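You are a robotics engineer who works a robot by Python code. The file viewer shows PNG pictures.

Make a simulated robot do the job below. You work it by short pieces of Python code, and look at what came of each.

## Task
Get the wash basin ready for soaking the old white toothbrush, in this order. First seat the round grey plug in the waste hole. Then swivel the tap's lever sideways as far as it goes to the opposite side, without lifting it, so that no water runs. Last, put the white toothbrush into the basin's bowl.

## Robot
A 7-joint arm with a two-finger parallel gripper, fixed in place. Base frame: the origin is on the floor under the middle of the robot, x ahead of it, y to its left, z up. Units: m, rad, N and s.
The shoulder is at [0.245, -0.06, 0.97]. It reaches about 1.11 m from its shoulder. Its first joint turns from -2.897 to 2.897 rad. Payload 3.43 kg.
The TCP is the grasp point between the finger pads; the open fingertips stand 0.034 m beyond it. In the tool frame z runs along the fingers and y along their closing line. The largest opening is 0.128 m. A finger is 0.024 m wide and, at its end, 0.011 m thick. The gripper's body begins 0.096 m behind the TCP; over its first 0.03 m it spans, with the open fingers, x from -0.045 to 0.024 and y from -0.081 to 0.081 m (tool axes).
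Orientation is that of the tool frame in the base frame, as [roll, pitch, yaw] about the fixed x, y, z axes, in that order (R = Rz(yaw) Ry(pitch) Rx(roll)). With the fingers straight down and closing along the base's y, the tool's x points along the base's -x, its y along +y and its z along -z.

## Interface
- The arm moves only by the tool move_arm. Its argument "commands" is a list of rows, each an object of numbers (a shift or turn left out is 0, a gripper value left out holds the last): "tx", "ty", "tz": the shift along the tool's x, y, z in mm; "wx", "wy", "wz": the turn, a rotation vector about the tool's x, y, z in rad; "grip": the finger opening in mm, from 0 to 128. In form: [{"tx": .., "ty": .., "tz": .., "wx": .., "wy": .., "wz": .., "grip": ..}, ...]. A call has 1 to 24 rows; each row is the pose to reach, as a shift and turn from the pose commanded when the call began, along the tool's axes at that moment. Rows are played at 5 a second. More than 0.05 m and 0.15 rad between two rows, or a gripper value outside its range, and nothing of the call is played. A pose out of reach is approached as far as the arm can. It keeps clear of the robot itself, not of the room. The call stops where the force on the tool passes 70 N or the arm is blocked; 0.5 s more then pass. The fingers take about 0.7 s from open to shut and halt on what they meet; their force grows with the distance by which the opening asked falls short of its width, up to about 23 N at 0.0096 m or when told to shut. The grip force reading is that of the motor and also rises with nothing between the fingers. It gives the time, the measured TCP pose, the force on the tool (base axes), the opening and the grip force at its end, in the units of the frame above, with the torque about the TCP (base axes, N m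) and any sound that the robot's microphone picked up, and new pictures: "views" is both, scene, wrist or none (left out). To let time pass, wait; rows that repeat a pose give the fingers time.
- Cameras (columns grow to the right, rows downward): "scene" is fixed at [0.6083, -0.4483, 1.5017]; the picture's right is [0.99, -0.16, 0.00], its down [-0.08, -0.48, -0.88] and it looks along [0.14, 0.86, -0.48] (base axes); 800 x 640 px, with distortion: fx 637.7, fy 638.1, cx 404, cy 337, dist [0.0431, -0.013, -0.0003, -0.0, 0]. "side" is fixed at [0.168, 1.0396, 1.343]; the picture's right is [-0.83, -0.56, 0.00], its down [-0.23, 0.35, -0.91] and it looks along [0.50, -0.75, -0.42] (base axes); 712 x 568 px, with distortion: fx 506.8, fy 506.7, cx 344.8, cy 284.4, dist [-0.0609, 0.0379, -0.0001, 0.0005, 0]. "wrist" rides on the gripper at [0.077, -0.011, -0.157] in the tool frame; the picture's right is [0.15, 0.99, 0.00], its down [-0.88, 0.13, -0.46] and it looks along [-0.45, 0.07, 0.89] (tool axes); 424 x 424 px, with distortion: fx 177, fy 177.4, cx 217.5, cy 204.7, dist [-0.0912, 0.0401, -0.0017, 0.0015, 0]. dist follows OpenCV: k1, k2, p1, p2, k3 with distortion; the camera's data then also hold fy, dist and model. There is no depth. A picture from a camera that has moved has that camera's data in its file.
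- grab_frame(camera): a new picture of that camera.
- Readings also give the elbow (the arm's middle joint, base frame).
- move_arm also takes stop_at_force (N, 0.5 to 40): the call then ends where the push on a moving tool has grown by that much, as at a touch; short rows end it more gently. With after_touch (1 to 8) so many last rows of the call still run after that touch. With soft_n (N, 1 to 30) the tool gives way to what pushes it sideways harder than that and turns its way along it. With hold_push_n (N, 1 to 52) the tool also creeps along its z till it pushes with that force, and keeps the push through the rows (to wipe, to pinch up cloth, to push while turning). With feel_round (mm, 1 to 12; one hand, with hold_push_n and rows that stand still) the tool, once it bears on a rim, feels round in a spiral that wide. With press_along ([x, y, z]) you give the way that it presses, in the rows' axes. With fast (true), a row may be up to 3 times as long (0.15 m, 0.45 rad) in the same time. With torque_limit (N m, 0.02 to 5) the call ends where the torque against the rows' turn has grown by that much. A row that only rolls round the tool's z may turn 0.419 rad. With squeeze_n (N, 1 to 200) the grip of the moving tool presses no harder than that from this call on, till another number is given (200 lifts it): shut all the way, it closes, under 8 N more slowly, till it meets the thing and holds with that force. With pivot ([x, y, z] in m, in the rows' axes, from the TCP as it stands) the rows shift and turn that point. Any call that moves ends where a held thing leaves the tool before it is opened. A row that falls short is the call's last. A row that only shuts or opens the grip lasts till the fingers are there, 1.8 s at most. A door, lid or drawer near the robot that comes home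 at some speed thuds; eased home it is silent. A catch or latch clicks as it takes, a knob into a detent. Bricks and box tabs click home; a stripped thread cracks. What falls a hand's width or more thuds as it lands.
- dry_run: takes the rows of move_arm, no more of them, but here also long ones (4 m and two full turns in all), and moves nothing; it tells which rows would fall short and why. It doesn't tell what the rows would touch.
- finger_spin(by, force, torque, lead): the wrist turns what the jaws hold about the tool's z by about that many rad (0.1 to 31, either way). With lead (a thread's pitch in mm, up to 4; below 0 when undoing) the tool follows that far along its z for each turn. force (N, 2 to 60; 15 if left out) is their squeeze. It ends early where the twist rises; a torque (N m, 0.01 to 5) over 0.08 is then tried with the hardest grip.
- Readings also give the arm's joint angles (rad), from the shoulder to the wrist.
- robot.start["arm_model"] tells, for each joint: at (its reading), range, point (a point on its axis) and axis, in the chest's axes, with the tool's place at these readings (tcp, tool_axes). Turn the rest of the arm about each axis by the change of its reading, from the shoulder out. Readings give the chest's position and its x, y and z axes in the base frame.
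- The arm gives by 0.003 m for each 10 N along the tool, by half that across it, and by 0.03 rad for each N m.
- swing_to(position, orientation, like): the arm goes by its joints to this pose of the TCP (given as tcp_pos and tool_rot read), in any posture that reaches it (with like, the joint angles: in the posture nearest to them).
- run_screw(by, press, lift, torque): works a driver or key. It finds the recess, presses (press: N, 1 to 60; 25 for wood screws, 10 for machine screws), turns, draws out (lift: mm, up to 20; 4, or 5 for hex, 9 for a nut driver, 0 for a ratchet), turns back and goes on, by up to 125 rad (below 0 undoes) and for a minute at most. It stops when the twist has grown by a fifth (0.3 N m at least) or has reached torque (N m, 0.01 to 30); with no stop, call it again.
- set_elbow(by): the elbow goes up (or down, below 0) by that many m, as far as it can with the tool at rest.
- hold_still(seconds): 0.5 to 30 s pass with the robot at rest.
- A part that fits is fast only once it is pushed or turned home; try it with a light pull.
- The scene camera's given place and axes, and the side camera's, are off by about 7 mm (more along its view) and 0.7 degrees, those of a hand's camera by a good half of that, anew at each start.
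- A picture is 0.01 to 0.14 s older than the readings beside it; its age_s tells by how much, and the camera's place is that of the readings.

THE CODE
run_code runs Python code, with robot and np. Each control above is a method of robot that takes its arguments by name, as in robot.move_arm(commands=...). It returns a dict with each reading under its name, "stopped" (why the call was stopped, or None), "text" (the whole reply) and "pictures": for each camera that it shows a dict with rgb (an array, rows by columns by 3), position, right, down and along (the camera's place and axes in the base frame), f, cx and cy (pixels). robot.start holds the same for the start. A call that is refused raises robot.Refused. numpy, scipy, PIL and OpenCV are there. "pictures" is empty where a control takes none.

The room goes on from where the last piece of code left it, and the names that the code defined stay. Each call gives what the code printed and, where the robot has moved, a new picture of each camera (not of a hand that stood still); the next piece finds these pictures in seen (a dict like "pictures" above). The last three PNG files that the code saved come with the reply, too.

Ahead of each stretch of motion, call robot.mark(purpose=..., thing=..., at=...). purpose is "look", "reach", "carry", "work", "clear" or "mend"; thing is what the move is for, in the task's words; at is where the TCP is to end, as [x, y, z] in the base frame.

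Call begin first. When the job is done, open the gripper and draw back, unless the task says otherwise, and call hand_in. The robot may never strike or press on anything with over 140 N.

Request:
begin()

```text
The code runs in /workdir/runs/start0.
time_s: 0.0
tcp_pos: [0.2894, 0.5028, 1.1981]
tool_rot: [3.14, -0.001, -3.141]
force: [-0.3, -0.1, -0.2]
ft_torque: [0.04, 0.0, 0.01]
grip_width: 0.1281
finger_force: 0.0
joint angles: [-1.618, 0.276, -0.075, 1.258, 0.244, 1.606, 1.302]
elbow: [0.2401, 0.1018, 1.3965]
chest position: [0.2591, 0.001, 0.9672]
chest axes: [[0.9999, -0.0003, -0.0136], [0.0003, 1.0, 0.0], [0.0136, 0.0, 0.9999]]
at 0 s; pictures: scene, wrist, side
```

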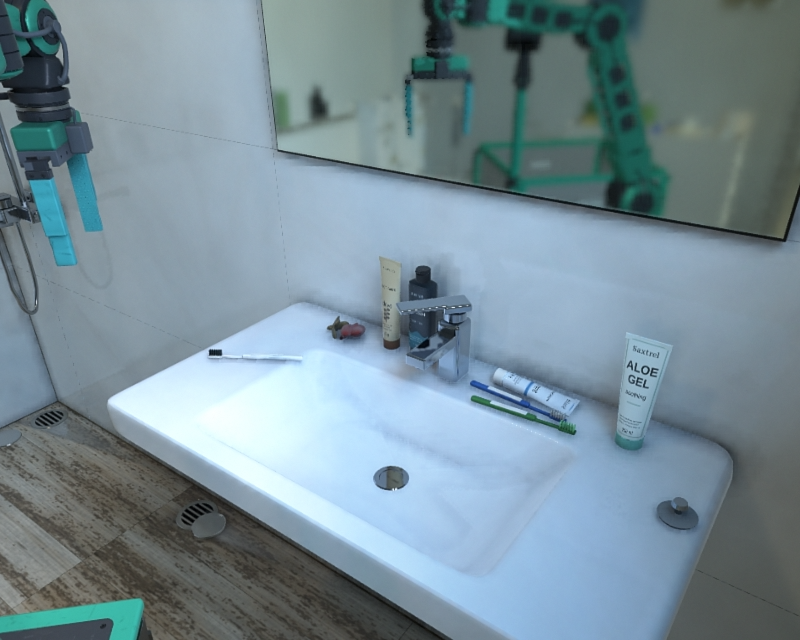

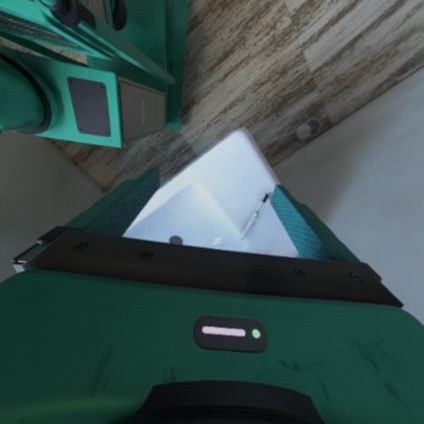

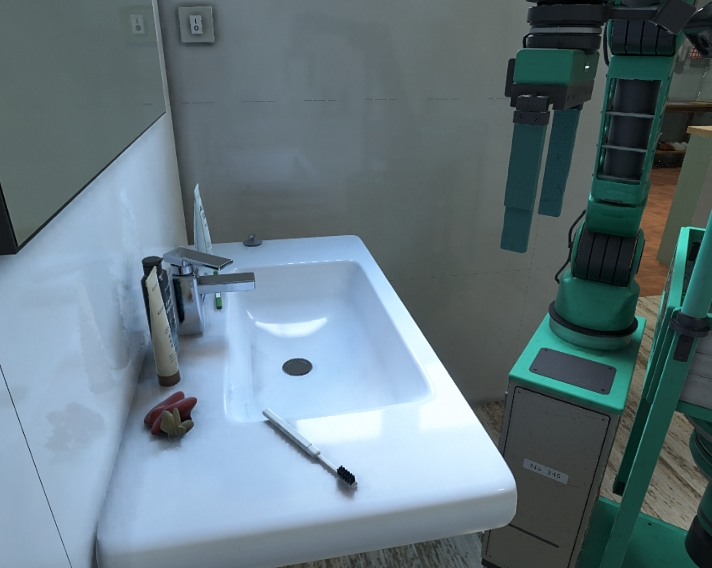

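```python
import cv2, json
from PIL import Image
s=robot.start
for k,v in s.items():
    if k!='pictures': print(k, v)
for k,v in s['pictures'].items():
    print(k,{a:(b if a!='rgb' else b.shape) for a,b in v.items()})
P0=s['pictures']
def crop(p,box,scale,name):
    im=Image.fromarray(np.asarray(p['rgb']).astype(np.uint8)).crop(box)
    im=im.resize((int(im.width*scale),int(im.height*scale)),Image.BICUBIC); im.save(name)
crop(P0['scene'],(360,240,600,460),4,'a.png')
crop(P0['side'],(120,170,320,390),4,'b.png')
crop(P0['scene'],(630,470,730,550),8,'c.png')
```

```text
stopped None
text time_s: 0.0
tcp_pos: [0.2894, 0.5028, 1.1981]
tool_rot: [3.14, -0.001, -3.141]
force: [-0.3, -0.1, -0.2]
ft_torque: [0.04, 0.0, 0.01]
grip_width: 0.1281
finger_force: 0.0
joint angles: [-1.618, 0.276, -0.075, 1.258, 0.244, 1.606, 1.302]
elbow: [0.2401, 0.1018, 1.3965]
chest position: [0.2591, 0.001, 0.9672]
chest axes: [[0.9999, -0.0003, -0.0136], [0.0003, 1.0, 0.0], [0.0136, 0.0, 0.9999]]
time_s 0.0
tcp_pos [0.2894, 0.5028, 1.1981]
tool_rot [3.14, -0.001, -3.141]
force [-0.3, -0.1, -0.2]
ft_torque [0.04, 0.0, 0.01]
grip_width 0.1281
finger_force 0.0
joint angles [-1.618, 0.276, -0.075, 1.258, 0.244, 1.606, 1.302]
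elbow [0.2401, 0.1018, 1.3965]
chest position [0.2591, 0.001, 0.9672]
chest axes [[0.9999, -0.0003, -0.0136], [0.0003, 1.0, 0.0], [0.0136, 0.0, 0.9999]]
arm_model {'at': [-1.61757, 0.27594, -0.07418, 1.25908, 0.2447, 1.60605, 1.30202], 'range': [[-2.86234, 2.86234], [-1.46608, 2.05949], [-2.56563, 2.56563], [0.03491, 2.56563], [-1.46608, 1.46608], [-2.00713, 2.00713], [-3.00197, 3.00197]], 'point': [[-0.0112, -0.06, -0.1465], [-0.0132, -0.06, 0.0035], [-0.0168, -0.0228, 0.135], [-0.0237, 0.1038, 0.4307], [-0.0177, 0.42, 0.4837], [0.0051, 0.5031, 0.4875], [0.0069, 0.5032, 0.4175]], 'axis': [[0.0136, 0.0, -0.9999], [-0.9988, -0.0468, -0.0136], [-0.0259, 0.2722, 0.9619], [-0.9991, 0.0246, -0.0338], [0.0347, 0.0359, -0.9988], [-0.9637, 0.2658, -0.0239], [0.0254, 0.0019, -0.9997]], 'slides': [False, False, False, False, False, False, False], 'tcp': [0.0115, 0.5036, 0.2365], 'tool_axes': [[-0.9997, 0.0003, -0.0254], [0.0002, 1.0, 0.0019], [0.0254, 0.0019, -0.9997]]}
scene {'position': array([ 0.6083, -0.4483,  1.5017]), 'right': array([ 0.9868, -0.1619,  0.    ]), 'down': array([-0.0782, -0.477 , -0.8754]), 'along': array([ 0.1417,  0.8639, -0.4833]), 'f': 637.7, 'cx': 404.0, 'cy': 337.0, 'fy': 638.1, 'dist': array([ 0.0431, -0.013 , -0.0003, -0.    ,  0.    ]), 'model': 'radial', 'age_s': 0.082, 'rgb': (640, 800, 3)}
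wrist {'position': array([0.2124, 0.4922, 1.354 ]), 'right': array([-0.1468,  0.9892,  0.0026]), 'down': array([0.8812, 0.1295, 0.4547]), 'along': array([ 0.4494,  0.069 , -0.8907]), 'f': 177.0, 'cx': 217.5, 'cy': 204.7, 'fy': 177.4, 'dist': array([-0.0912,  0.0401, -0.0017,  0.0015,  0.    ]), 'model': 'radial', 'age_s': 0.087, 'rgb': (424, 424, 3)}
side {'position': array([0.168 , 1.0396, 1.343 ]), 'right': array([-0.831 , -0.5562,  0.    ]), 'down': array([-0.2338,  0.3492, -0.9074]), 'along': array([ 0.5047, -0.7541, -0.4203]), 'f': 506.8, 'cx': 344.8, 'cy': 284.4, 'fy': 506.7, 'dist': array([-0.0609,  0.0379, -0.0001,  0.0005,  0.    ]), 'model': 'radial', 'age_s': 0.096, 'rgb': (568, 712, 3)}
at 0 s; pictures: a.png, b.png, c.png
```

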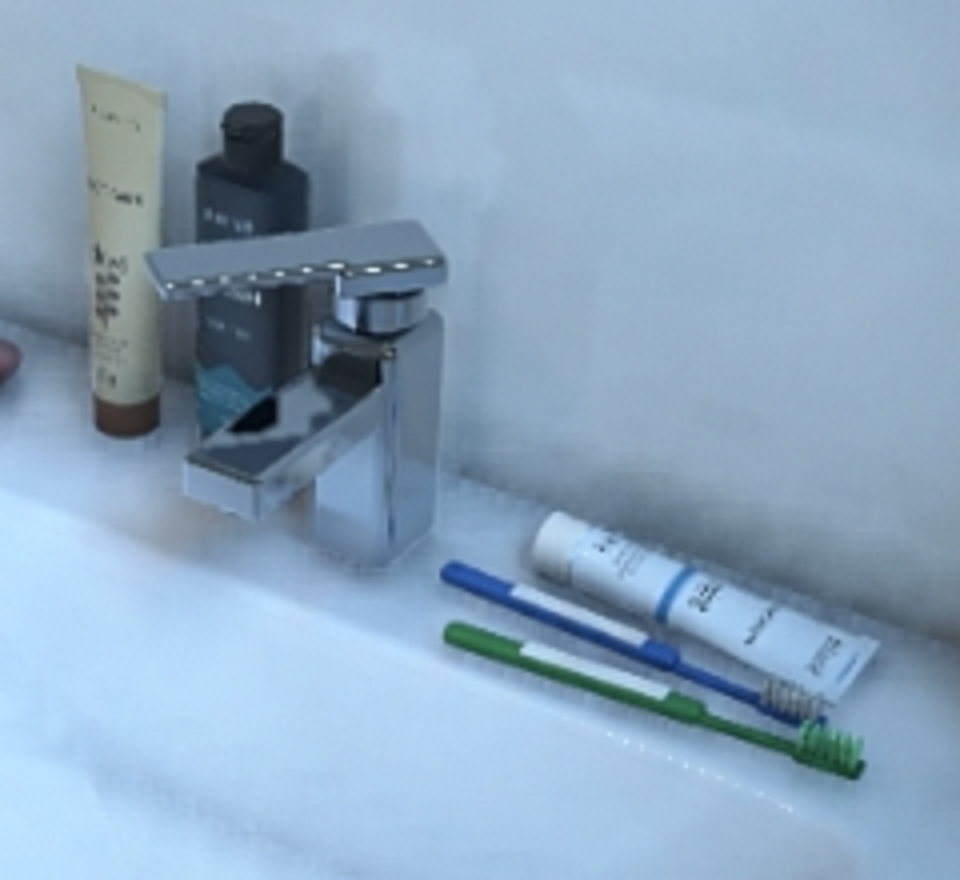

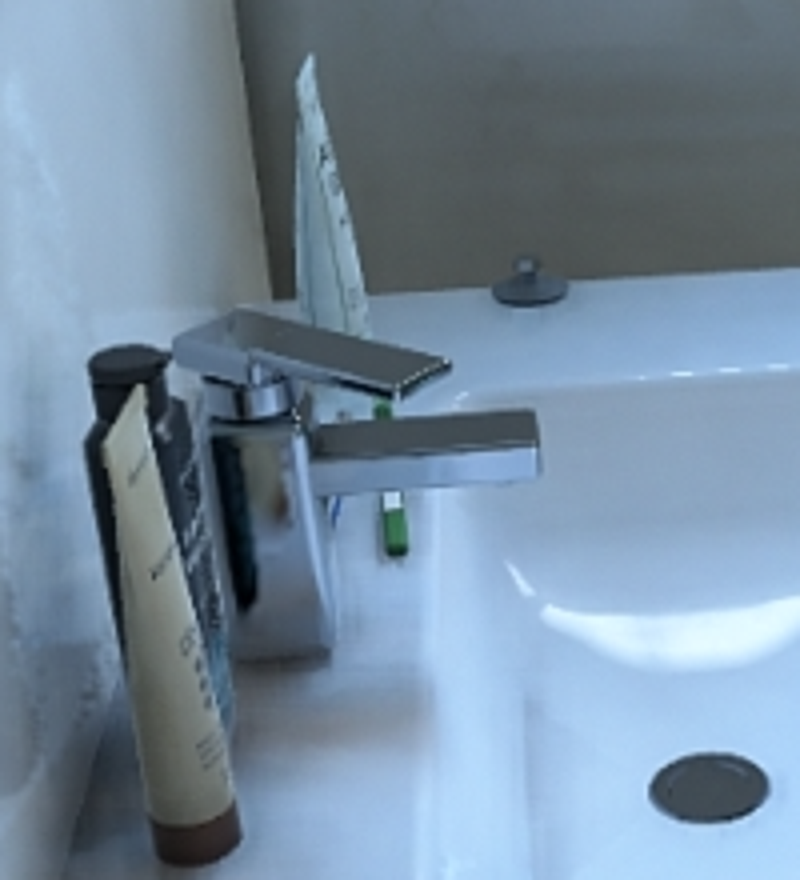

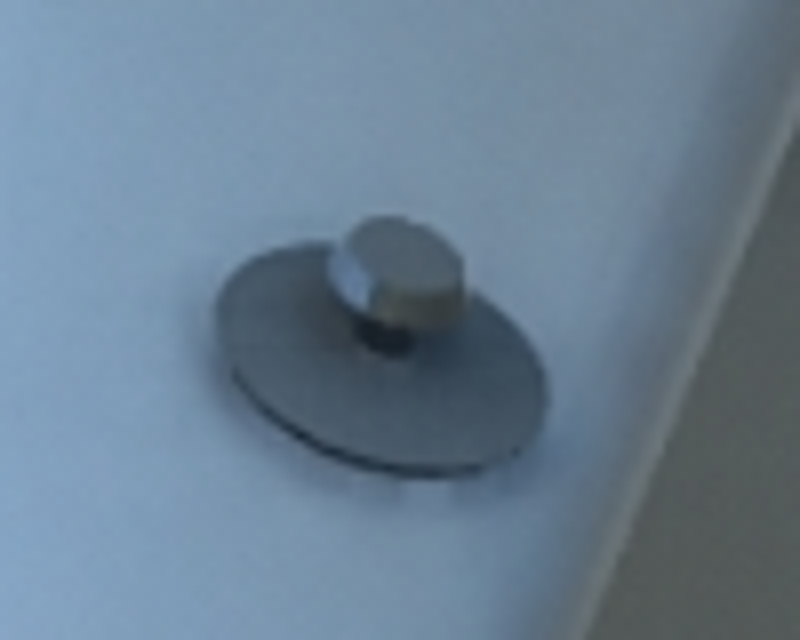

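```python
def ray(p,u,v):
    K=np.array([[p['f'],0,p['cx']],[0,p.get('fy',p['f']),p['cy']],[0,0,1]])
    x,y=cv2.undistortPointsIter(np.array([[[u,v]]],float),K,np.array(p['dist'],float),None,None,(3,100,1e-9))[0,0]
    d=np.array(p['right'])*x+np.array(p['down'])*y+np.array(p['along'])
    return np.array(p['position'],float),d/np.linalg.norm(d)
def proj(p,X):
    X=np.atleast_2d(X).astype(float)
    K=np.array([[p['f'],0,p['cx']],[0,p.get('fy',p['f']),p['cy']],[0,0,1]])
    R=np.array([p['right'],p['down'],p['along']])
    Xc=(X-p['position'])@R.T
    return cv2.projectPoints(Xc,np.zeros(3),np.zeros(3),K,np.array(p['dist'],float))[0][:,0]
def tri(*obs):
    A=np.zeros((3,3));b=np.zeros(3);rs=[]
    for p,u,v in obs:
        o,d=ray(p,u,v);M=np.eye(3)-np.outer(d,d);A+=M;b+=M@o;rs.append((o,M))
    X=np.linalg.solve(A,b)
    return X,[float(np.linalg.norm(M@(X-o))) for o,M in rs]
def onz(p,u,v,z):
    o,d=ray(p,u,v);return o+d*(z-o[2])/d[2]
def mosaic(items,name,cols=2):
    ims=[]
    for p,box,sc in items:
        im=Image.fromarray(np.asarray(p['rgb']).astype(np.uint8)).crop(box)
        ims.append(im.resize((int(im.width*sc),int(im.height*sc)),Image.BICUBIC))
    w=max(i.width for i in ims);h=max(i.height for i in ims)
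    M=Image.new('RGB',(w*cols,h*((len(ims)+cols-1)//cols)))
    for k,i in enumerate(ims): M.paste(i,((k%cols)*w,(k//cols)*h))
    M.save(name)
np.set_printoptions(precision=4,suppress=True)
def avg(cam,n=6):
    ps=[robot.grab_frame(camera=cam)['pictures'][cam] for _ in range(n)]
    p=dict(ps[-1]);p['rgb']=np.mean([np.asarray(q['rgb'],float) for q in ps],0).round().astype(np.uint8);return p
SC=avg('scene');SD=avg('side');W0=avg('wrist')
mosaic([(SC,(652,488,702,538),10),(SD,(228,215,278,265),10),(SC,(366,453,416,503),10),(SD,(272,342,322,392),10)],'a.png')
mosaic([(SC,(200,320,320,400),8),(SD,(250,400,370,500),8)],'b.png',1)
crop(W0,(110,110,320,280),5,'c.png')
```

```text
at 0 s; pictures: a.png, b.png, c.png
```

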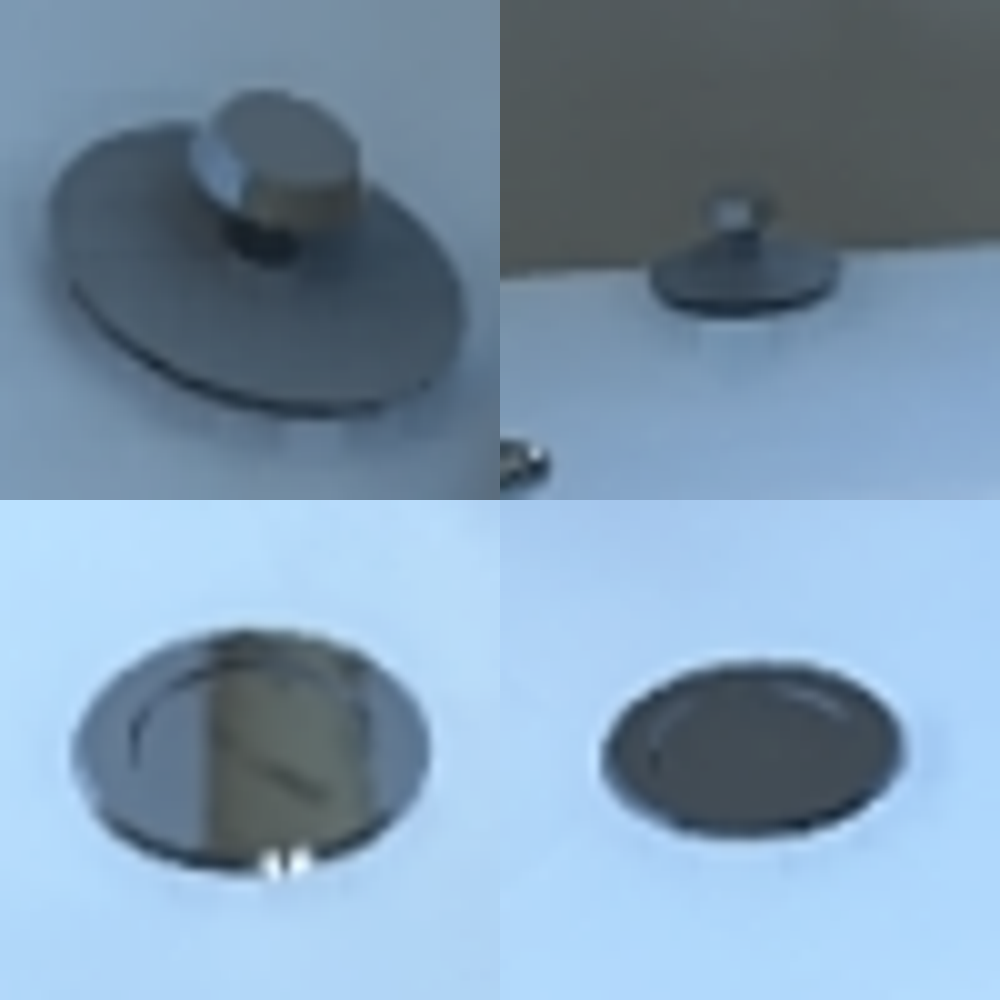

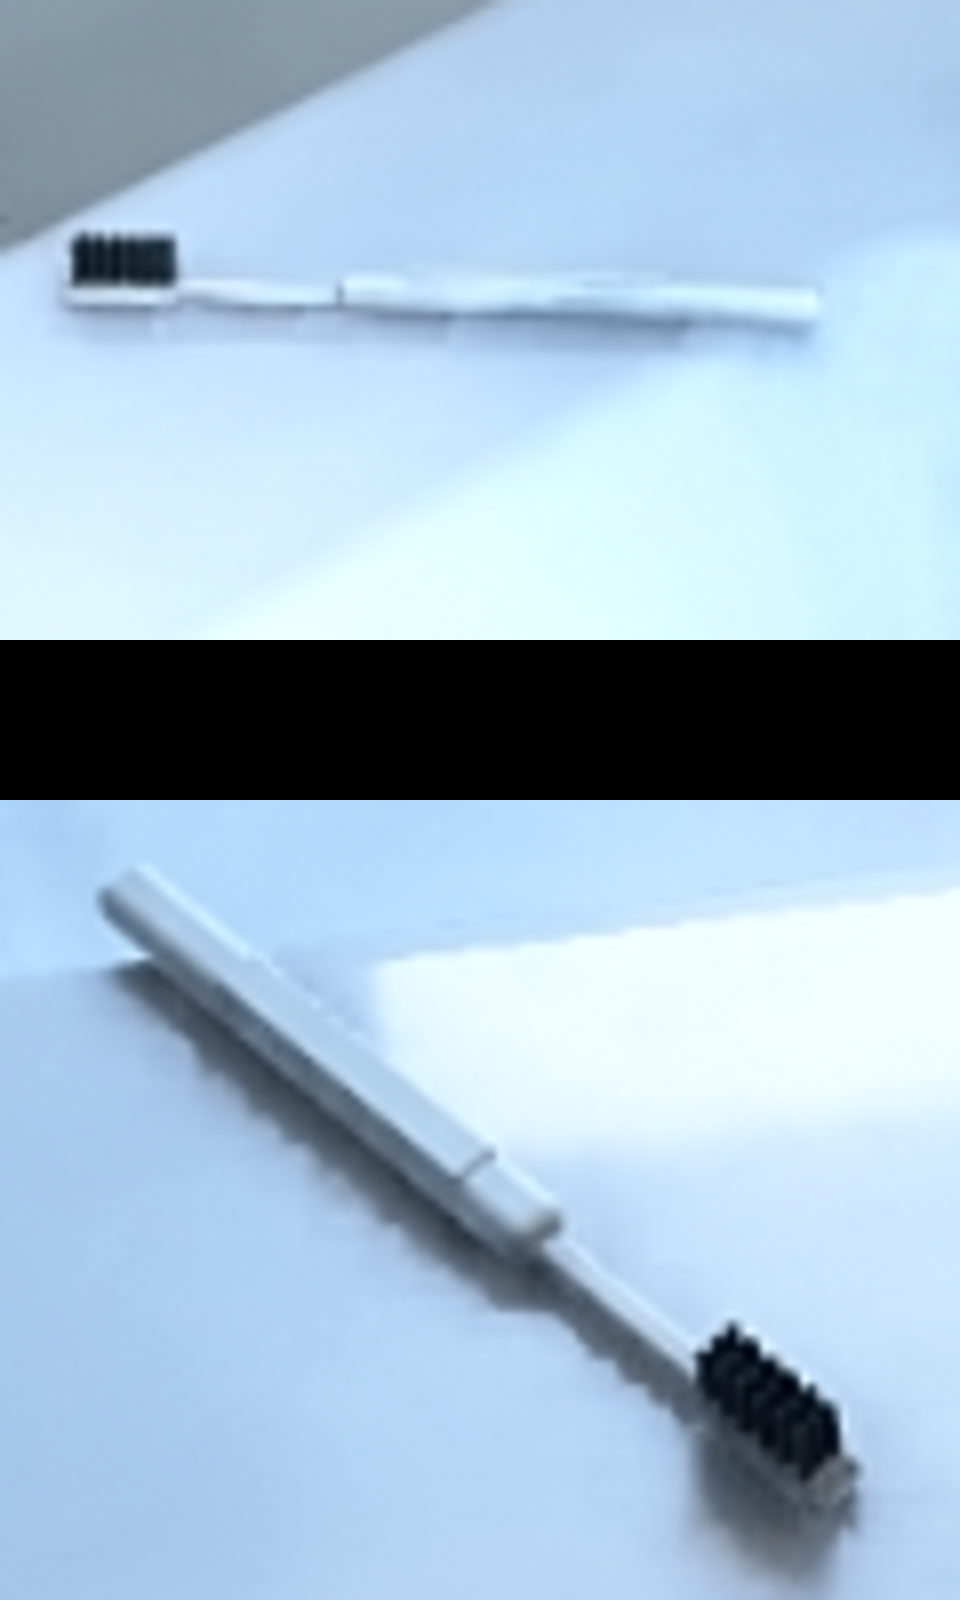

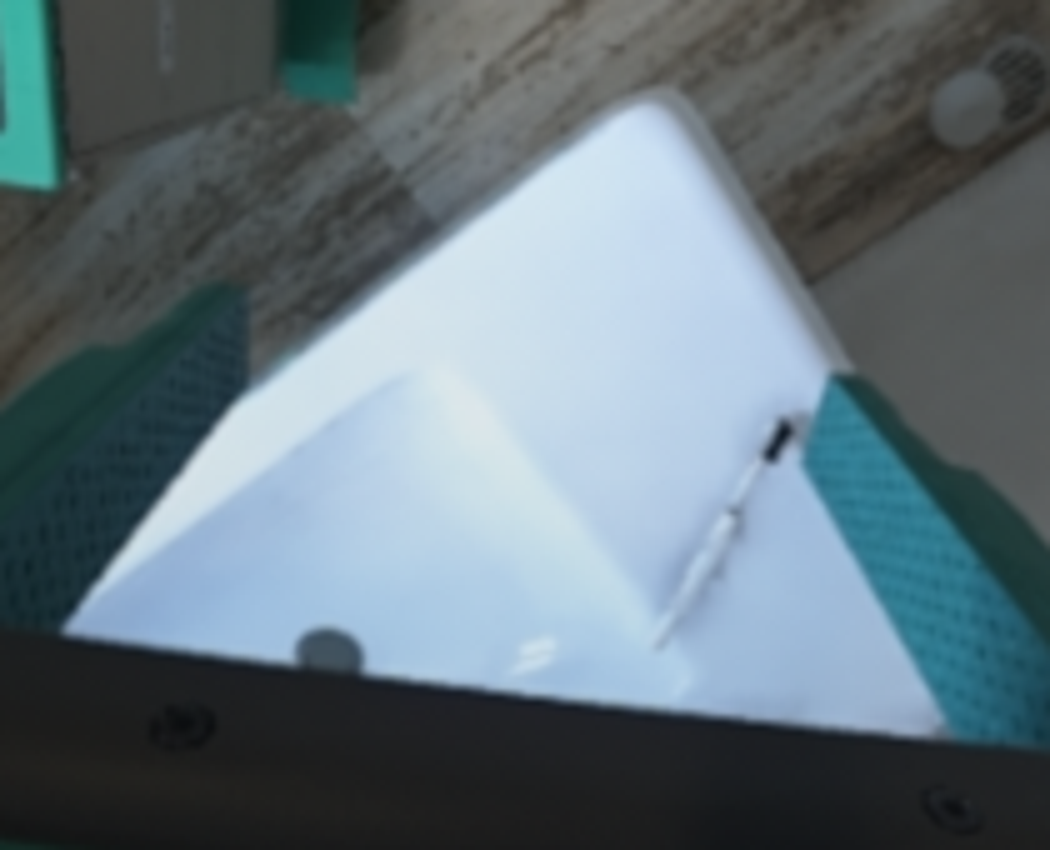

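```python
def c2(x0,y0,sc,U,V): return (x0+U/sc-0.5,y0+V/sc-0.5)
F={
'knobtop':(c2(652,488,10,283,137),c2(228,215,10,238,195)),
'plugdisc':(c2(652,488,10,258,262),c2(228,215,10,245,270)),
'waste':(c2(366,453,10,251,248),c2(272,342,10,253,247)),
'br_end':(c2(200,320,8,818,303),c2(250,400,8,120,85)),
'br_neck':(c2(200,320,8,342,290),c2(250,400,8,540,432)),
'br_bristle':(c2(200,320,8,124,243),c2(250,400,8,768,580)),
'lev_tipL':(c2(360,240,4,146,256),c2(120,170,4,398,392)),
'lev_tipR':(c2(360,240,4,165,288),c2(120,170,4,450,362)),
'lev_backL':(c2(360,240,4,416,220),c2(120,170,4,175,338)),
'lev_backR':(c2(360,240,4,446,258),c2(120,170,4,238,309)),
'sp_L':(c2(360,240,4,186,456),c2(120,170,4,538,445)),
'sp_R':(c2(360,240,4,258,481),c2(120,170,4,535,410)),
'bottlecap':(c2(360,240,4,253,116),c2(120,170,4,128,360)),
'green_end':(c2(360,240,4,447,634),c2(120,170,4,397,548)),
}
X={}
for k,(a,b) in F.items():
    X[k],e=tri((SC,*a),(SD,*b));print(k,X[k],np.round(e,4))
for k,uv in {'waste':c2(110,110,5,330,655),'br_end':c2(110,110,5,658,648),'br_neck':c2(110,110,5,733,512),'br_bristle':c2(110,110,5,778,441)}.items():
    print(k,onz(W0,*uv,X[k][2]),tri((SC,*F[k][0]),(SD,*F[k][1]),(W0,*uv)))
mosaic([(SC,(0,140,140,290),6),(SD,(470,110,610,260),6)],'a.png')
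mosaic([(SC,(385,280,485,390),9),(SD,(155,235,265,345),9)],'b.png')
```

```text
knobtop [1.0738 0.1257 0.902 ] [0.0028 0.0028]
plugdisc [1.0743 0.1247 0.8806] [0.0028 0.0028]
waste [0.7223 0.3835 0.7657] [0.001 0.001]
br_end [0.5855 0.6221 0.8762] [0.0003 0.0003]
br_neck [0.4726 0.6485 0.8751] [0. 0.]
br_bristle [0.4209 0.6624 0.8845] [0.0012 0.0012]
lev_tipL [0.755  0.5272 1.0238] [0.0011 0.0011]
lev_tipR [0.7582 0.4943 1.0248] [0.0014 0.0014]
lev_backL [0.8774 0.5413 1.0252] [0.0012 0.0012]
lev_backR [0.8814 0.5033 1.0252] [0.0019 0.0019]
sp_L [0.7588 0.4473 0.9696] [0.0004 0.0004]
sp_R [0.7843 0.4214 0.9709] [0.0009 0.0009]
bottlecap [0.8163 0.6069 1.0511] [0.0008 0.0008]
green_end [0.8725 0.4355 0.8786] [0.0025 0.0025]
waste [0.7018 0.3877 0.7657] (array([0.7184, 0.3854, 0.7615]), [0.0037667438124046196, 0.00675923694603422, 0.010042785924081978])
br_end [0.571  0.6274 0.8762] (array([0.5815, 0.6264, 0.8741]), [0.0037122335188594247, 0.005466327710877813, 0.007625097669572861])
br_neck [0.4615 0.652  0.8751] (array([0.469 , 0.6516, 0.8738]), [0.003236843092107228, 0.004208036260063145, 0.006348551414628227])
br_bristle [0.4063 0.6635 0.8845] (array([0.4162, 0.6647, 0.8828]), [0.005368759597435687, 0.004221921886191214, 0.008590067939524097])
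at 0 s; pictures: a.png, b.png
```

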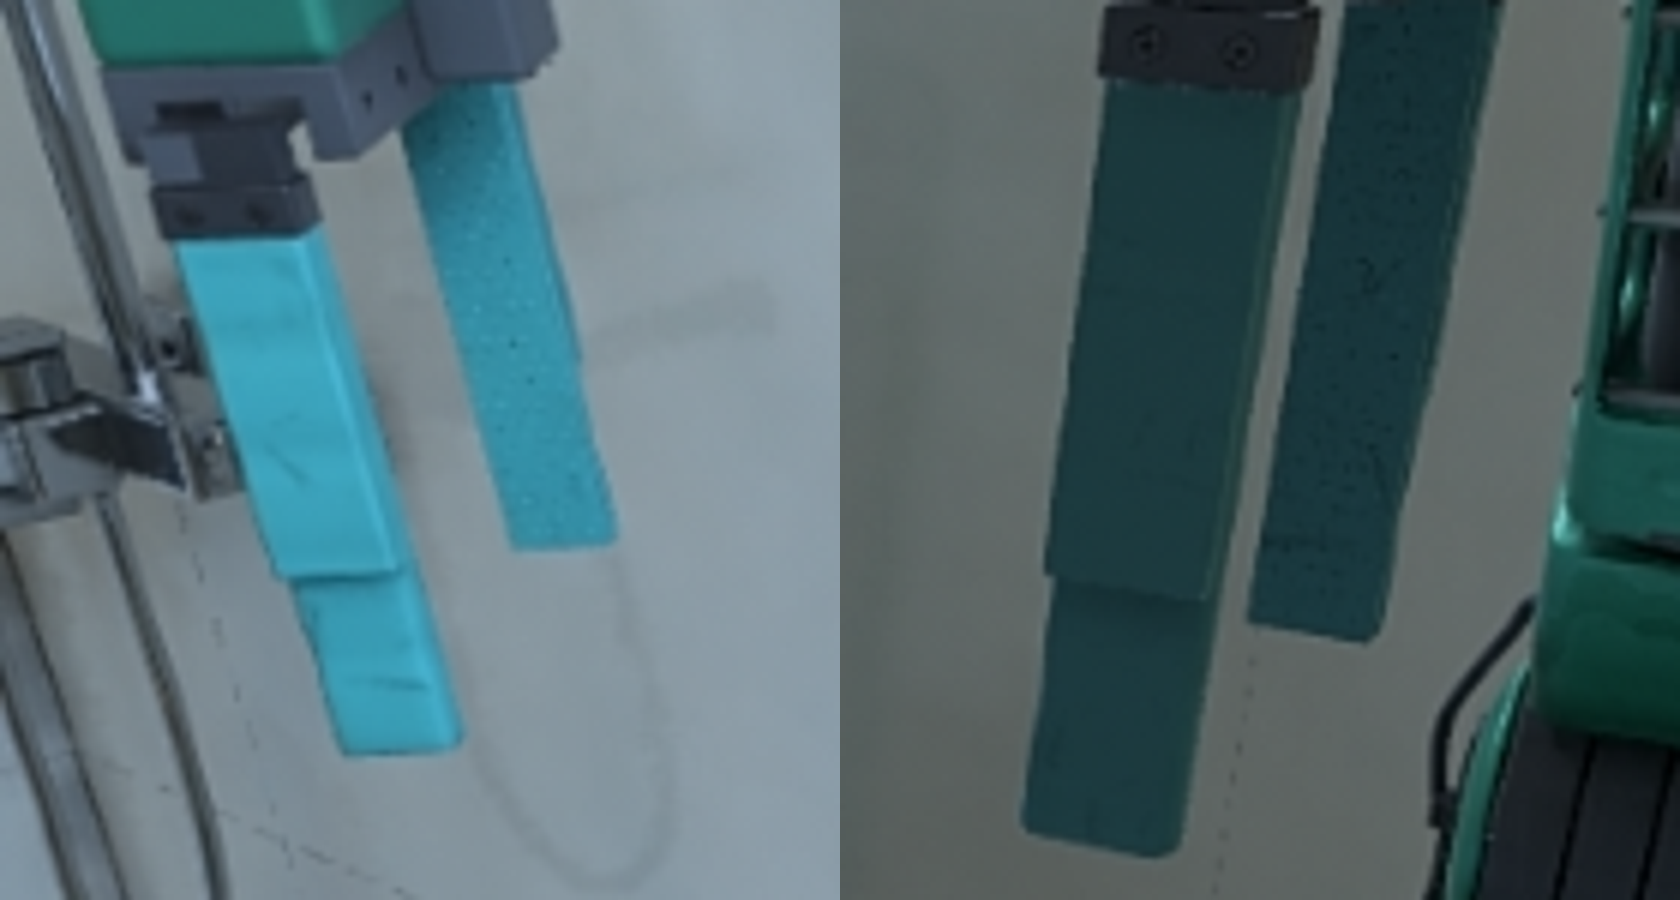

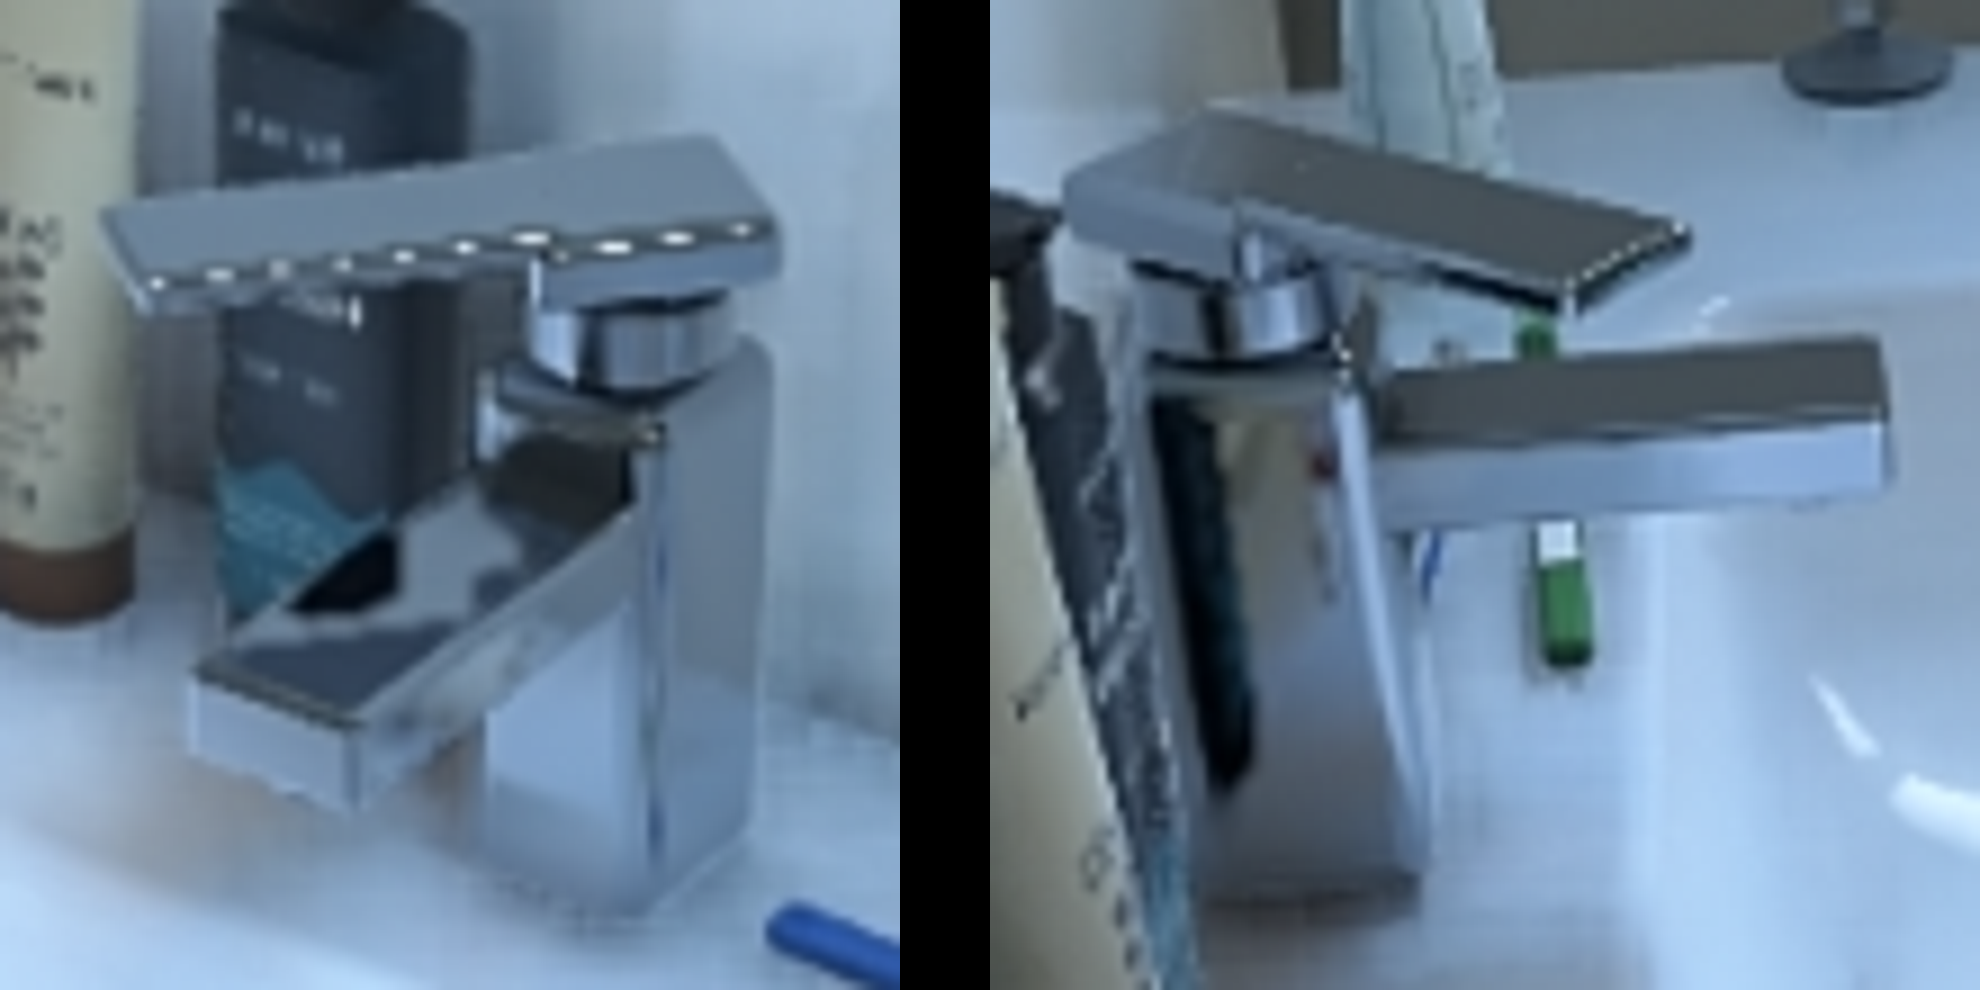

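```python
from scipy.spatial.transform import Rotation as Rot, Slerp
def Rm(rpy): return Rot.from_euler('xyz',rpy).as_matrix()
def pose(r): return np.array(r['tcp_pos'],float),Rm(r['tool_rot'])
def tips(r):
    t,R=pose(r);g=r['grip_width']/2
    return np.array([t+R@np.array([x,sy*y,0.034]) for sy in(-1,1) for x,y in((-.012,g),(.012,g),(.012,g+.011),(-.012,g+.011))])
from PIL import ImageDraw
def ov(p,box,sc,pts=None,r=3,col=(255,0,0),gain=1.0):
    a=np.clip(np.asarray(p['rgb']).astype(float)*gain,0,255).astype(np.uint8)
    im=Image.fromarray(a).crop(box)
    im=im.resize((int(im.width*sc),int(im.height*sc)),Image.BICUBIC)
    if pts is not None:
        d=ImageDraw.Draw(im)
        for u,v in proj(p,pts):
            U=(u+.5-box[0])*sc;V=(v+.5-box[1])*sc;d.ellipse((U-r,V-r,U+r,V+r),fill=col)
    return im
def cat(ims,name,cols=2):
    w=max(i.width for i in ims);h=max(i.height for i in ims)
    M=Image.new('RGB',(w*min(cols,len(ims)),h*((len(ims)+cols-1)//cols)))
    for k,i in enumerate(ims): M.paste(i,((k%cols)*w,(k//cols)*h))
    M.save(name)
T=tips(s)
cat([ov(SC,(45,215,115,285),10,T),ov(SD,(495,195,565,265),10,T,gain=2)],'a.png')
cat([ov(W0,(130,150,200,220),10,T),ov(W0,(245,160,315,230),10,T)],'b.png')
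print(proj(SC,T),proj(SD,T),proj(W0,T))
```

```text
[[ 79.2635 261.6083]
 [ 60.3552 262.5938]
 [ 57.9052 265.6681]
 [ 77.034  264.657 ]
 [102.0386 230.3946]
 [ 85.3661 231.1395]
 [ 87.2515 228.7629]
 [103.7566 228.0347]] [[533.2685 218.1236]
 [554.0644 221.6483]
 [556.2653 219.2987]
 [535.7201 215.8668]
 [498.5341 250.0625]
 [522.7494 255.0351]
 [519.4535 258.5436]
 [494.8949 253.4046]] [[160.9632 191.9542]
 [161.1008 172.2452]
 [151.3281 170.941 ]
 [151.6815 190.7199]
 [267.0911 206.1017]
 [272.6616 187.8755]
 [281.6597 189.1974]
 [275.6924 207.2516]]
at 0 s; pictures: a.png, b.png
```

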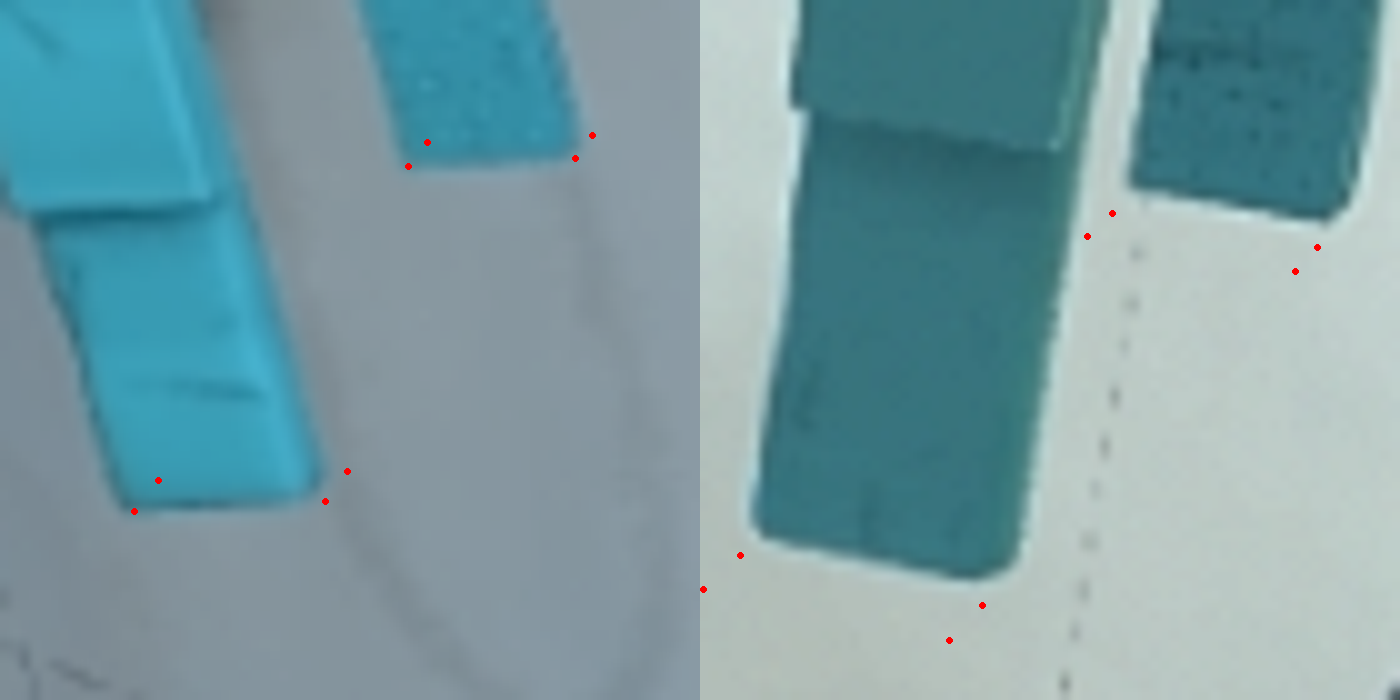

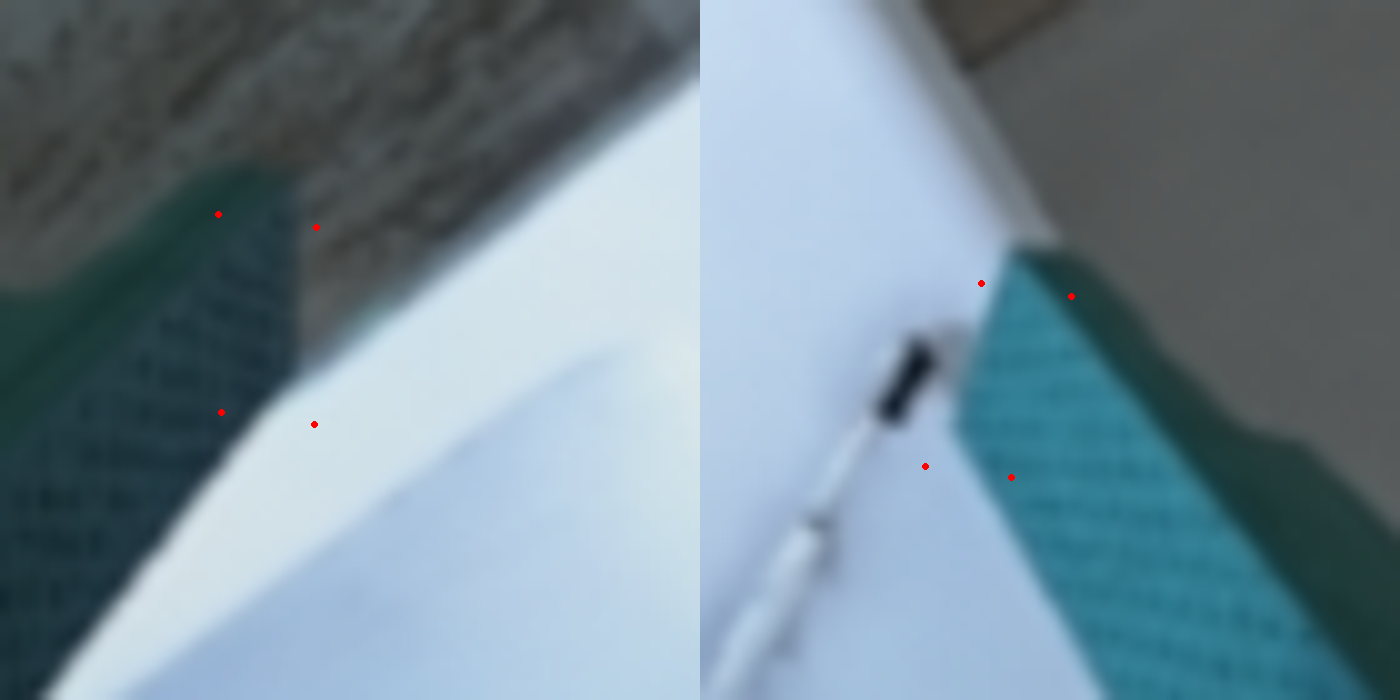

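```python
from scipy.optimize import least_squares
for p,n in((SC,'scene'),(SD,'side'),(W0,'wrist')): p['cam']=n
CAL={n:np.zeros(6) for n in('scene','side','wrist')}
def cor(p,c=None):
    c=CAL[p['cam']] if c is None else c
    R=np.array([p['right'],p['down'],p['along']]).T
    R2=R@Rot.from_rotvec(c[3:]).as_matrix()
    q=dict(p);q['position']=np.array(p['position'])+R@c[:3];q['right'],q['down'],q['along']=R2.T;return q
KN=[];UN=[]
def kn(p,Xw,uv,sig=0.7): KN.append((p,np.array(Xw),np.array(uv),sig))
def un(p,name,uv,sig=0.7): UN.append((p,name,np.array(uv),sig))
for i,UV in{4:(575,157),5:(407,168),2:(122,513),3:(308,503),0:(328,474)}.items(): kn(SC,T[i],c2(45,215,10,*UV),1)
for i,UV in{0:(430,187),1:(635,222),7:(50,535),6:(290,585),5:(315,552)}.items(): kn(SD,T[i],c2(495,195,10,*UV),1)
kn(W0,T[1],c2(130,150,10,300,178),.5);kn(W0,T[0],c2(130,150,10,298,380),.7)
kn(W0,T[5],c2(245,160,10,310,248),.5);kn(W0,T[4],c2(245,160,10,252,425),.5)
for k,(a,b) in F.items(): un(SC,k,a);un(SD,k,b)
for k,uv in {'waste':c2(110,110,5,330,655),'br_end':c2(110,110,5,658,648),'br_neck':c2(110,110,5,733,512),'br_bristle':c2(110,110,5,778,441)}.items(): un(W0,k,uv,.8)
def bundle(verbose=True):
    names=sorted({n for _,n,_,_ in UN});cams=list(CAL)
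    x0=np.concatenate([CAL[c] for c in cams]+[X[n] for n in names])
    sg={'scene':[.005,.005,.008,.008,.008,.008],'side':[.005,.005,.008,.008,.008,.008],'wrist':[.003,.003,.005,.005,.005,.005]}
    def f(x):
        C={c:x[6*i:6*i+6] for i,c in enumerate(cams)};Pn={n:x[18+3*i:21+3*i] for i,n in enumerate(names)}
        r=[C[c]/sg[c] for c in cams];cache={}
        def g(p):
            if id(p) not in cache: cache[id(p)]=cor(p,C[p['cam']])
            return cache[id(p)]
        for p,Xw,uv,sig in KN: r.append((proj(g(p),Xw)[0]-uv)/sig)
        for p,n,uv,sig in UN: r.append((proj(g(p),Pn[n])[0]-uv)/sig)
        return np.concatenate(r)
    o=least_squares(f,x0,x_scale=0.005)
    cov=np.linalg.pinv(o.jac.T@o.jac);sd=np.sqrt(np.diag(cov))
    for i,c in enumerate(cams): CAL[c]=o.x[6*i:6*i+6];print(c,CAL[c])
    for i,n in enumerate(names):
        X[n]=o.x[18+3*i:21+3*i]
        if verbose: print(n,X[n],sd[18+3*i:21+3*i])
    r=o.fun[18:].reshape(-1,2);print('rms',np.sqrt((r**2).mean()))
    for ob,e in zip(KN+UN,r):
        if np.abs(e).max()>2: print('  out',ob[0]['cam'],ob[1],e)
bundle()
sc,sd_=cor(SC),cor(SD)
zd=X['br_neck'][2]-.006
for n,uv in{'aloe base':(628,442),'backL':(300,302),'backR':(735,452),'frontL':(105,402),'front':(440,620),'bowlFL':(192,420),'bowlBL':(315,347),'bowlBR':(578,452),'bowlFR':(480,578),'right':(675,630),'tube':(391,344)}.items(): print(n,onz(sc,*uv,zd))
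print('aloe top',tri((sc,627,333),(sd_,195,189)),tri((sc,672,345),(sd_,197,183)))
print('tube top',tri((sc,379,256),(sd_,146,281)),tri((sc,401,263),(sd_,155,266)))
```

```text
scene [ 0.0029 -0.0023  0.0062 -0.0035 -0.0045  0.0028]
side [-0.0033  0.0022  0.0017 -0.0077  0.0003 -0.005 ]
wrist [-0.0012  0.0024  0.0073 -0.0087  0.0023 -0.0002]
bottlecap [0.8147 0.6134 1.0443] [0.0035 0.003  0.0026]
br_bristle [0.4187 0.6674 0.8803] [0.0016 0.0021 0.0024]
br_end [0.5832 0.6286 0.8713] [0.0024 0.0023 0.0027]
br_neck [0.4708 0.6542 0.871 ] [0.0018 0.0021 0.0025]
green_end [0.8707 0.4429 0.8708] [0.0039 0.003  0.0035]
knobtop [1.074  0.1337 0.8917] [0.0056 0.0038 0.0045]
lev_backL [0.8759 0.5482 1.0179] [0.0038 0.0031 0.0028]
lev_backR [0.8801 0.5104 1.0177] [0.0038 0.0031 0.0029]
lev_tipL [0.7535 0.5343 1.0173] [0.003  0.0028 0.0024]
lev_tipR [0.7569 0.5017 1.0182] [0.003  0.0028 0.0024]
plugdisc [1.0744 0.1327 0.8703] [0.0056 0.0038 0.0046]
sp_L [0.7574 0.4549 0.9629] [0.0031 0.0028 0.0026]
sp_R [0.783  0.4292 0.9639] [0.0032 0.0029 0.0027]
waste [0.72   0.3906 0.7586] [0.0032 0.0026 0.0037]
rms 0.40876736010742837
aloe base [1.0842 0.2922 0.865 ]
backL [0.5841 0.887  0.865 ]
backR [1.2328 0.2441 0.865 ]
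frontL [0.2457 0.5446 0.865 ]
front [0.7263 0.0269 0.865 ]
bowlFL [0.3994 0.4654 0.865 ]
bowlBL [0.6097 0.6752 0.865 ]
bowlBR [0.9975 0.2815 0.865 ]
bowlFR [0.7864 0.0758 0.865 ]
right [ 0.9817 -0.0258  0.865 ]
tube [0.7609 0.6617 0.865 ]
aloe top (array([1.06  , 0.3119, 1.0524]), [0.0006312420676168301, 0.0006312420676163206]) (array([1.1045, 0.2682, 1.0516]), [0.00046326846063716515, 0.00046326846063684347])
tube top (array([0.7427, 0.675 , 1.0499]), [7.664863222279881e-05, 7.664863222293639e-05]) (array([0.7779, 0.6339, 1.0496]), [0.0004507918456348636, 0.00045079184563533685])
at 0 s; pictures: none, as the robot has not moved
```

```python
def RT(az,lean,roll=0):
    a,l=np.radians([az,lean])
    z=np.array([np.sin(l)*np.cos(a),np.sin(l)*np.sin(a),-np.cos(l)]);y=np.array([-np.sin(a),np.cos(a),0])
    return np.column_stack([np.cross(y,z),y,z])@Rot.from_rotvec([0,0,np.radians(roll)]).as_matrix()
CMD=list(pose(s))
def row(t,R,g=None,base=None):
    t0,R0=base or CMD
    d=R0.T@(np.array(t)-t0)*1000;w=Rot.from_matrix(R0.T@R).as_rotvec()
    r=dict(tx=d[0],ty=d[1],tz=d[2],wx=w[0],wy=w[1],wz=w[2])
    if g is not None: r['grip']=g
    return {k:float(v) for k,v in r.items()}
kc=X['knobtop']-[0,0,.004]
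for lean in(0,8,12,16,20,25):
    R=RT(13,lean);tg=kc-R[:,2]*.025
    R2=RT(43,lean);tw=X['waste']+[0,0,.02]-R2[:,2]*.025
    rows=[row(tg+[-.03,0,.08],R),row(tg,R),row(tg+[-.02,0,.06],R),row(tw+[0,0,.16],R2),row(tw,R2)]
    print(lean,robot.dry_run(commands=rows)['text'])
```

```text
0 would fall short: row 2, 3 (row 2: the arm is stretched; short by 0.045 m and 0.0 rad; another posture of the arm reaches the last pose)
8 every row is in reach
12 every row is in reach
16 every row is in reach
20 every row is in reach
25 every row is in reach
at 0 s; pictures: scene, wrist, side
```

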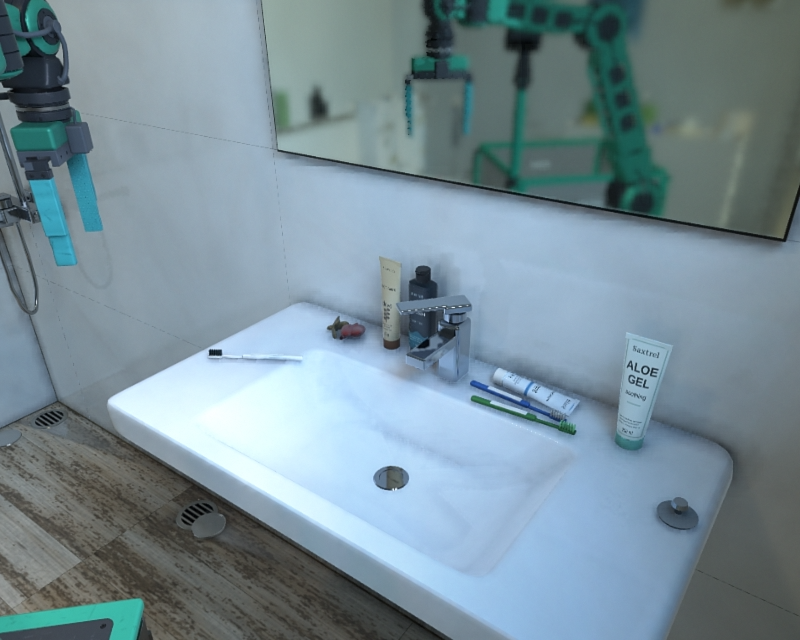

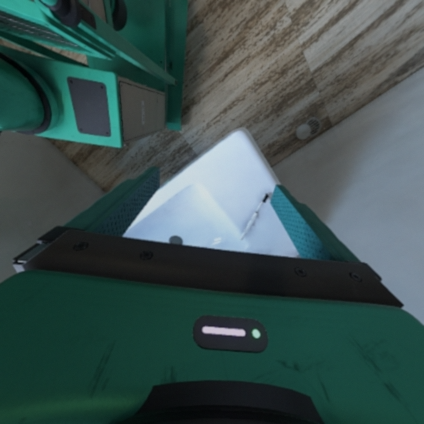

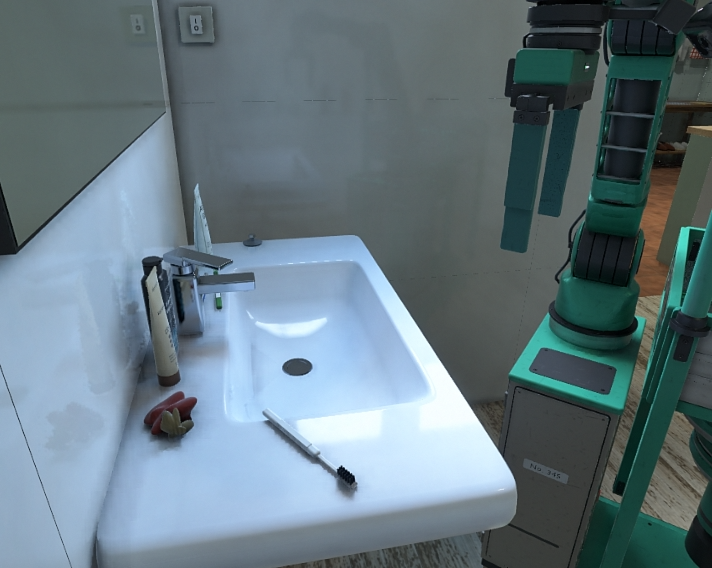

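```python
from scipy.interpolate import CubicSpline, PchipInterpolator
GR=[128.0];LAST=[s]
def plan(wps,step=0.04,rstep=0.12,ease=True,n=None):
    # wps: list of (pos,R,grip or None); smooth path from the commanded pose
    ts=[CMD[0]]+[np.array(w[0],float) for w in wps];Rs=[CMD[1]]+[w[1] for w in wps];gs=[GR[0]]
    for w in wps: gs.append(gs[-1] if len(w)<3 or w[2] is None else w[2])
    L=[0]
    for i in range(len(wps)):
        L.append(L[-1]+max(np.linalg.norm(ts[i+1]-ts[i])/step,Rot.from_matrix(Rs[i].T@Rs[i+1]).magnitude()/rstep,1e-3))
    sp=PchipInterpolator(L,np.array(ts));sl=Slerp(L,Rot.from_matrix(Rs))
    n=n or int(np.ceil(L[-1]+(1.6 if ease else 0)))
    w=np.ones(n)
    if ease and n>=5: w[[0,-1]]=.4;w[[1,-2]]=.8
    elif ease and n>=3: w[[0,-1]]=.6
    u=np.minimum(np.cumsum(w)/w.sum()*L[-1],L[-1])
    return [(sp(a),sl(a).as_matrix(),float(np.interp(a,L,gs))) for a in u]
def play(ps,grip=True,**kw):
    rows=[row(t,R,g if grip else None) for t,R,g in ps]
    r=robot.move_arm(commands=rows,**kw)
    if r['stopped']: CMD[:]=pose(r)
    else: CMD[:]=[np.array(ps[-1][0]),ps[-1][1]]
    if grip and ps[-1][2] is not None: GR[0]=ps[-1][2]
    LAST[0]=r;print(r['text']);print('cmd',CMD[0],'rot err',Rot.from_matrix(CMD[1].T@pose(r)[1]).as_rotvec());return r
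def shots(n=4):
    o=[]
    for c in('scene','side','wrist'):
        p=avg(c,n);p['cam']=c;o.append(p)
    return o
Rp=RT(13,18);tg=kc-Rp[:,2]*.025;pre=tg-Rp[:,2]*.055
ps=plan([([.72,.27,1.12],RT(8,10),90),([.99,.135,1.025],RT(12,17),56),(pre,Rp,50)],n=24)
print(max(np.linalg.norm(a[0]-b[0]) for a,b in zip(ps,ps[1:])))
print(robot.dry_run(commands=[row(*p) for p in ps])['text'])
robot.mark(purpose='reach',thing='round grey plug',at=tg.tolist())
r1=play(ps)
S1,D1,W1=shots()
T1=tips(r1);pts=np.vstack([T1,X['knobtop'],X['plugdisc']])
cat([ov(cor(S1),(630,420,740,540),7,pts),ov(cor(D1),(215,175,295,262),9.6,pts,gain=1.5)],'a.png')
cat([ov(cor(W1),(150,140,290,270),7,pts)],'b.png')
```

```text
0.042489571291423466
every row is in reach
time_s: 6.0
tcp_pos: [1.0466, 0.127, 0.9653]
tool_rot: [3.139, 0.315, -2.922]
force: [0.3, -0.6, 0.2]
ft_torque: [-0.02, -0.01, 0.0]
grip_width: 0.0502
finger_force: 0.0
joint angles: [-0.377, 0.752, -0.394, 1.087, -0.515, 0.935, 0.384]
elbow: [0.5667, 0.0511, 1.2769]
joints allow a turn about the tool's z of: [4.189, -4.189]
chest position: [0.2594, 0.001, 0.9671]
chest axes: [[0.9999, -0.0002, -0.0138], [0.0002, 1.0, 0.0], [0.0138, 0.0, 0.9999]]
cmd [1.0499 0.1282 0.9638] rot err [-0.0003 -0.0008  0.0069]
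at 6 s; pictures: scene, wrist, side, a.png, b.png
```

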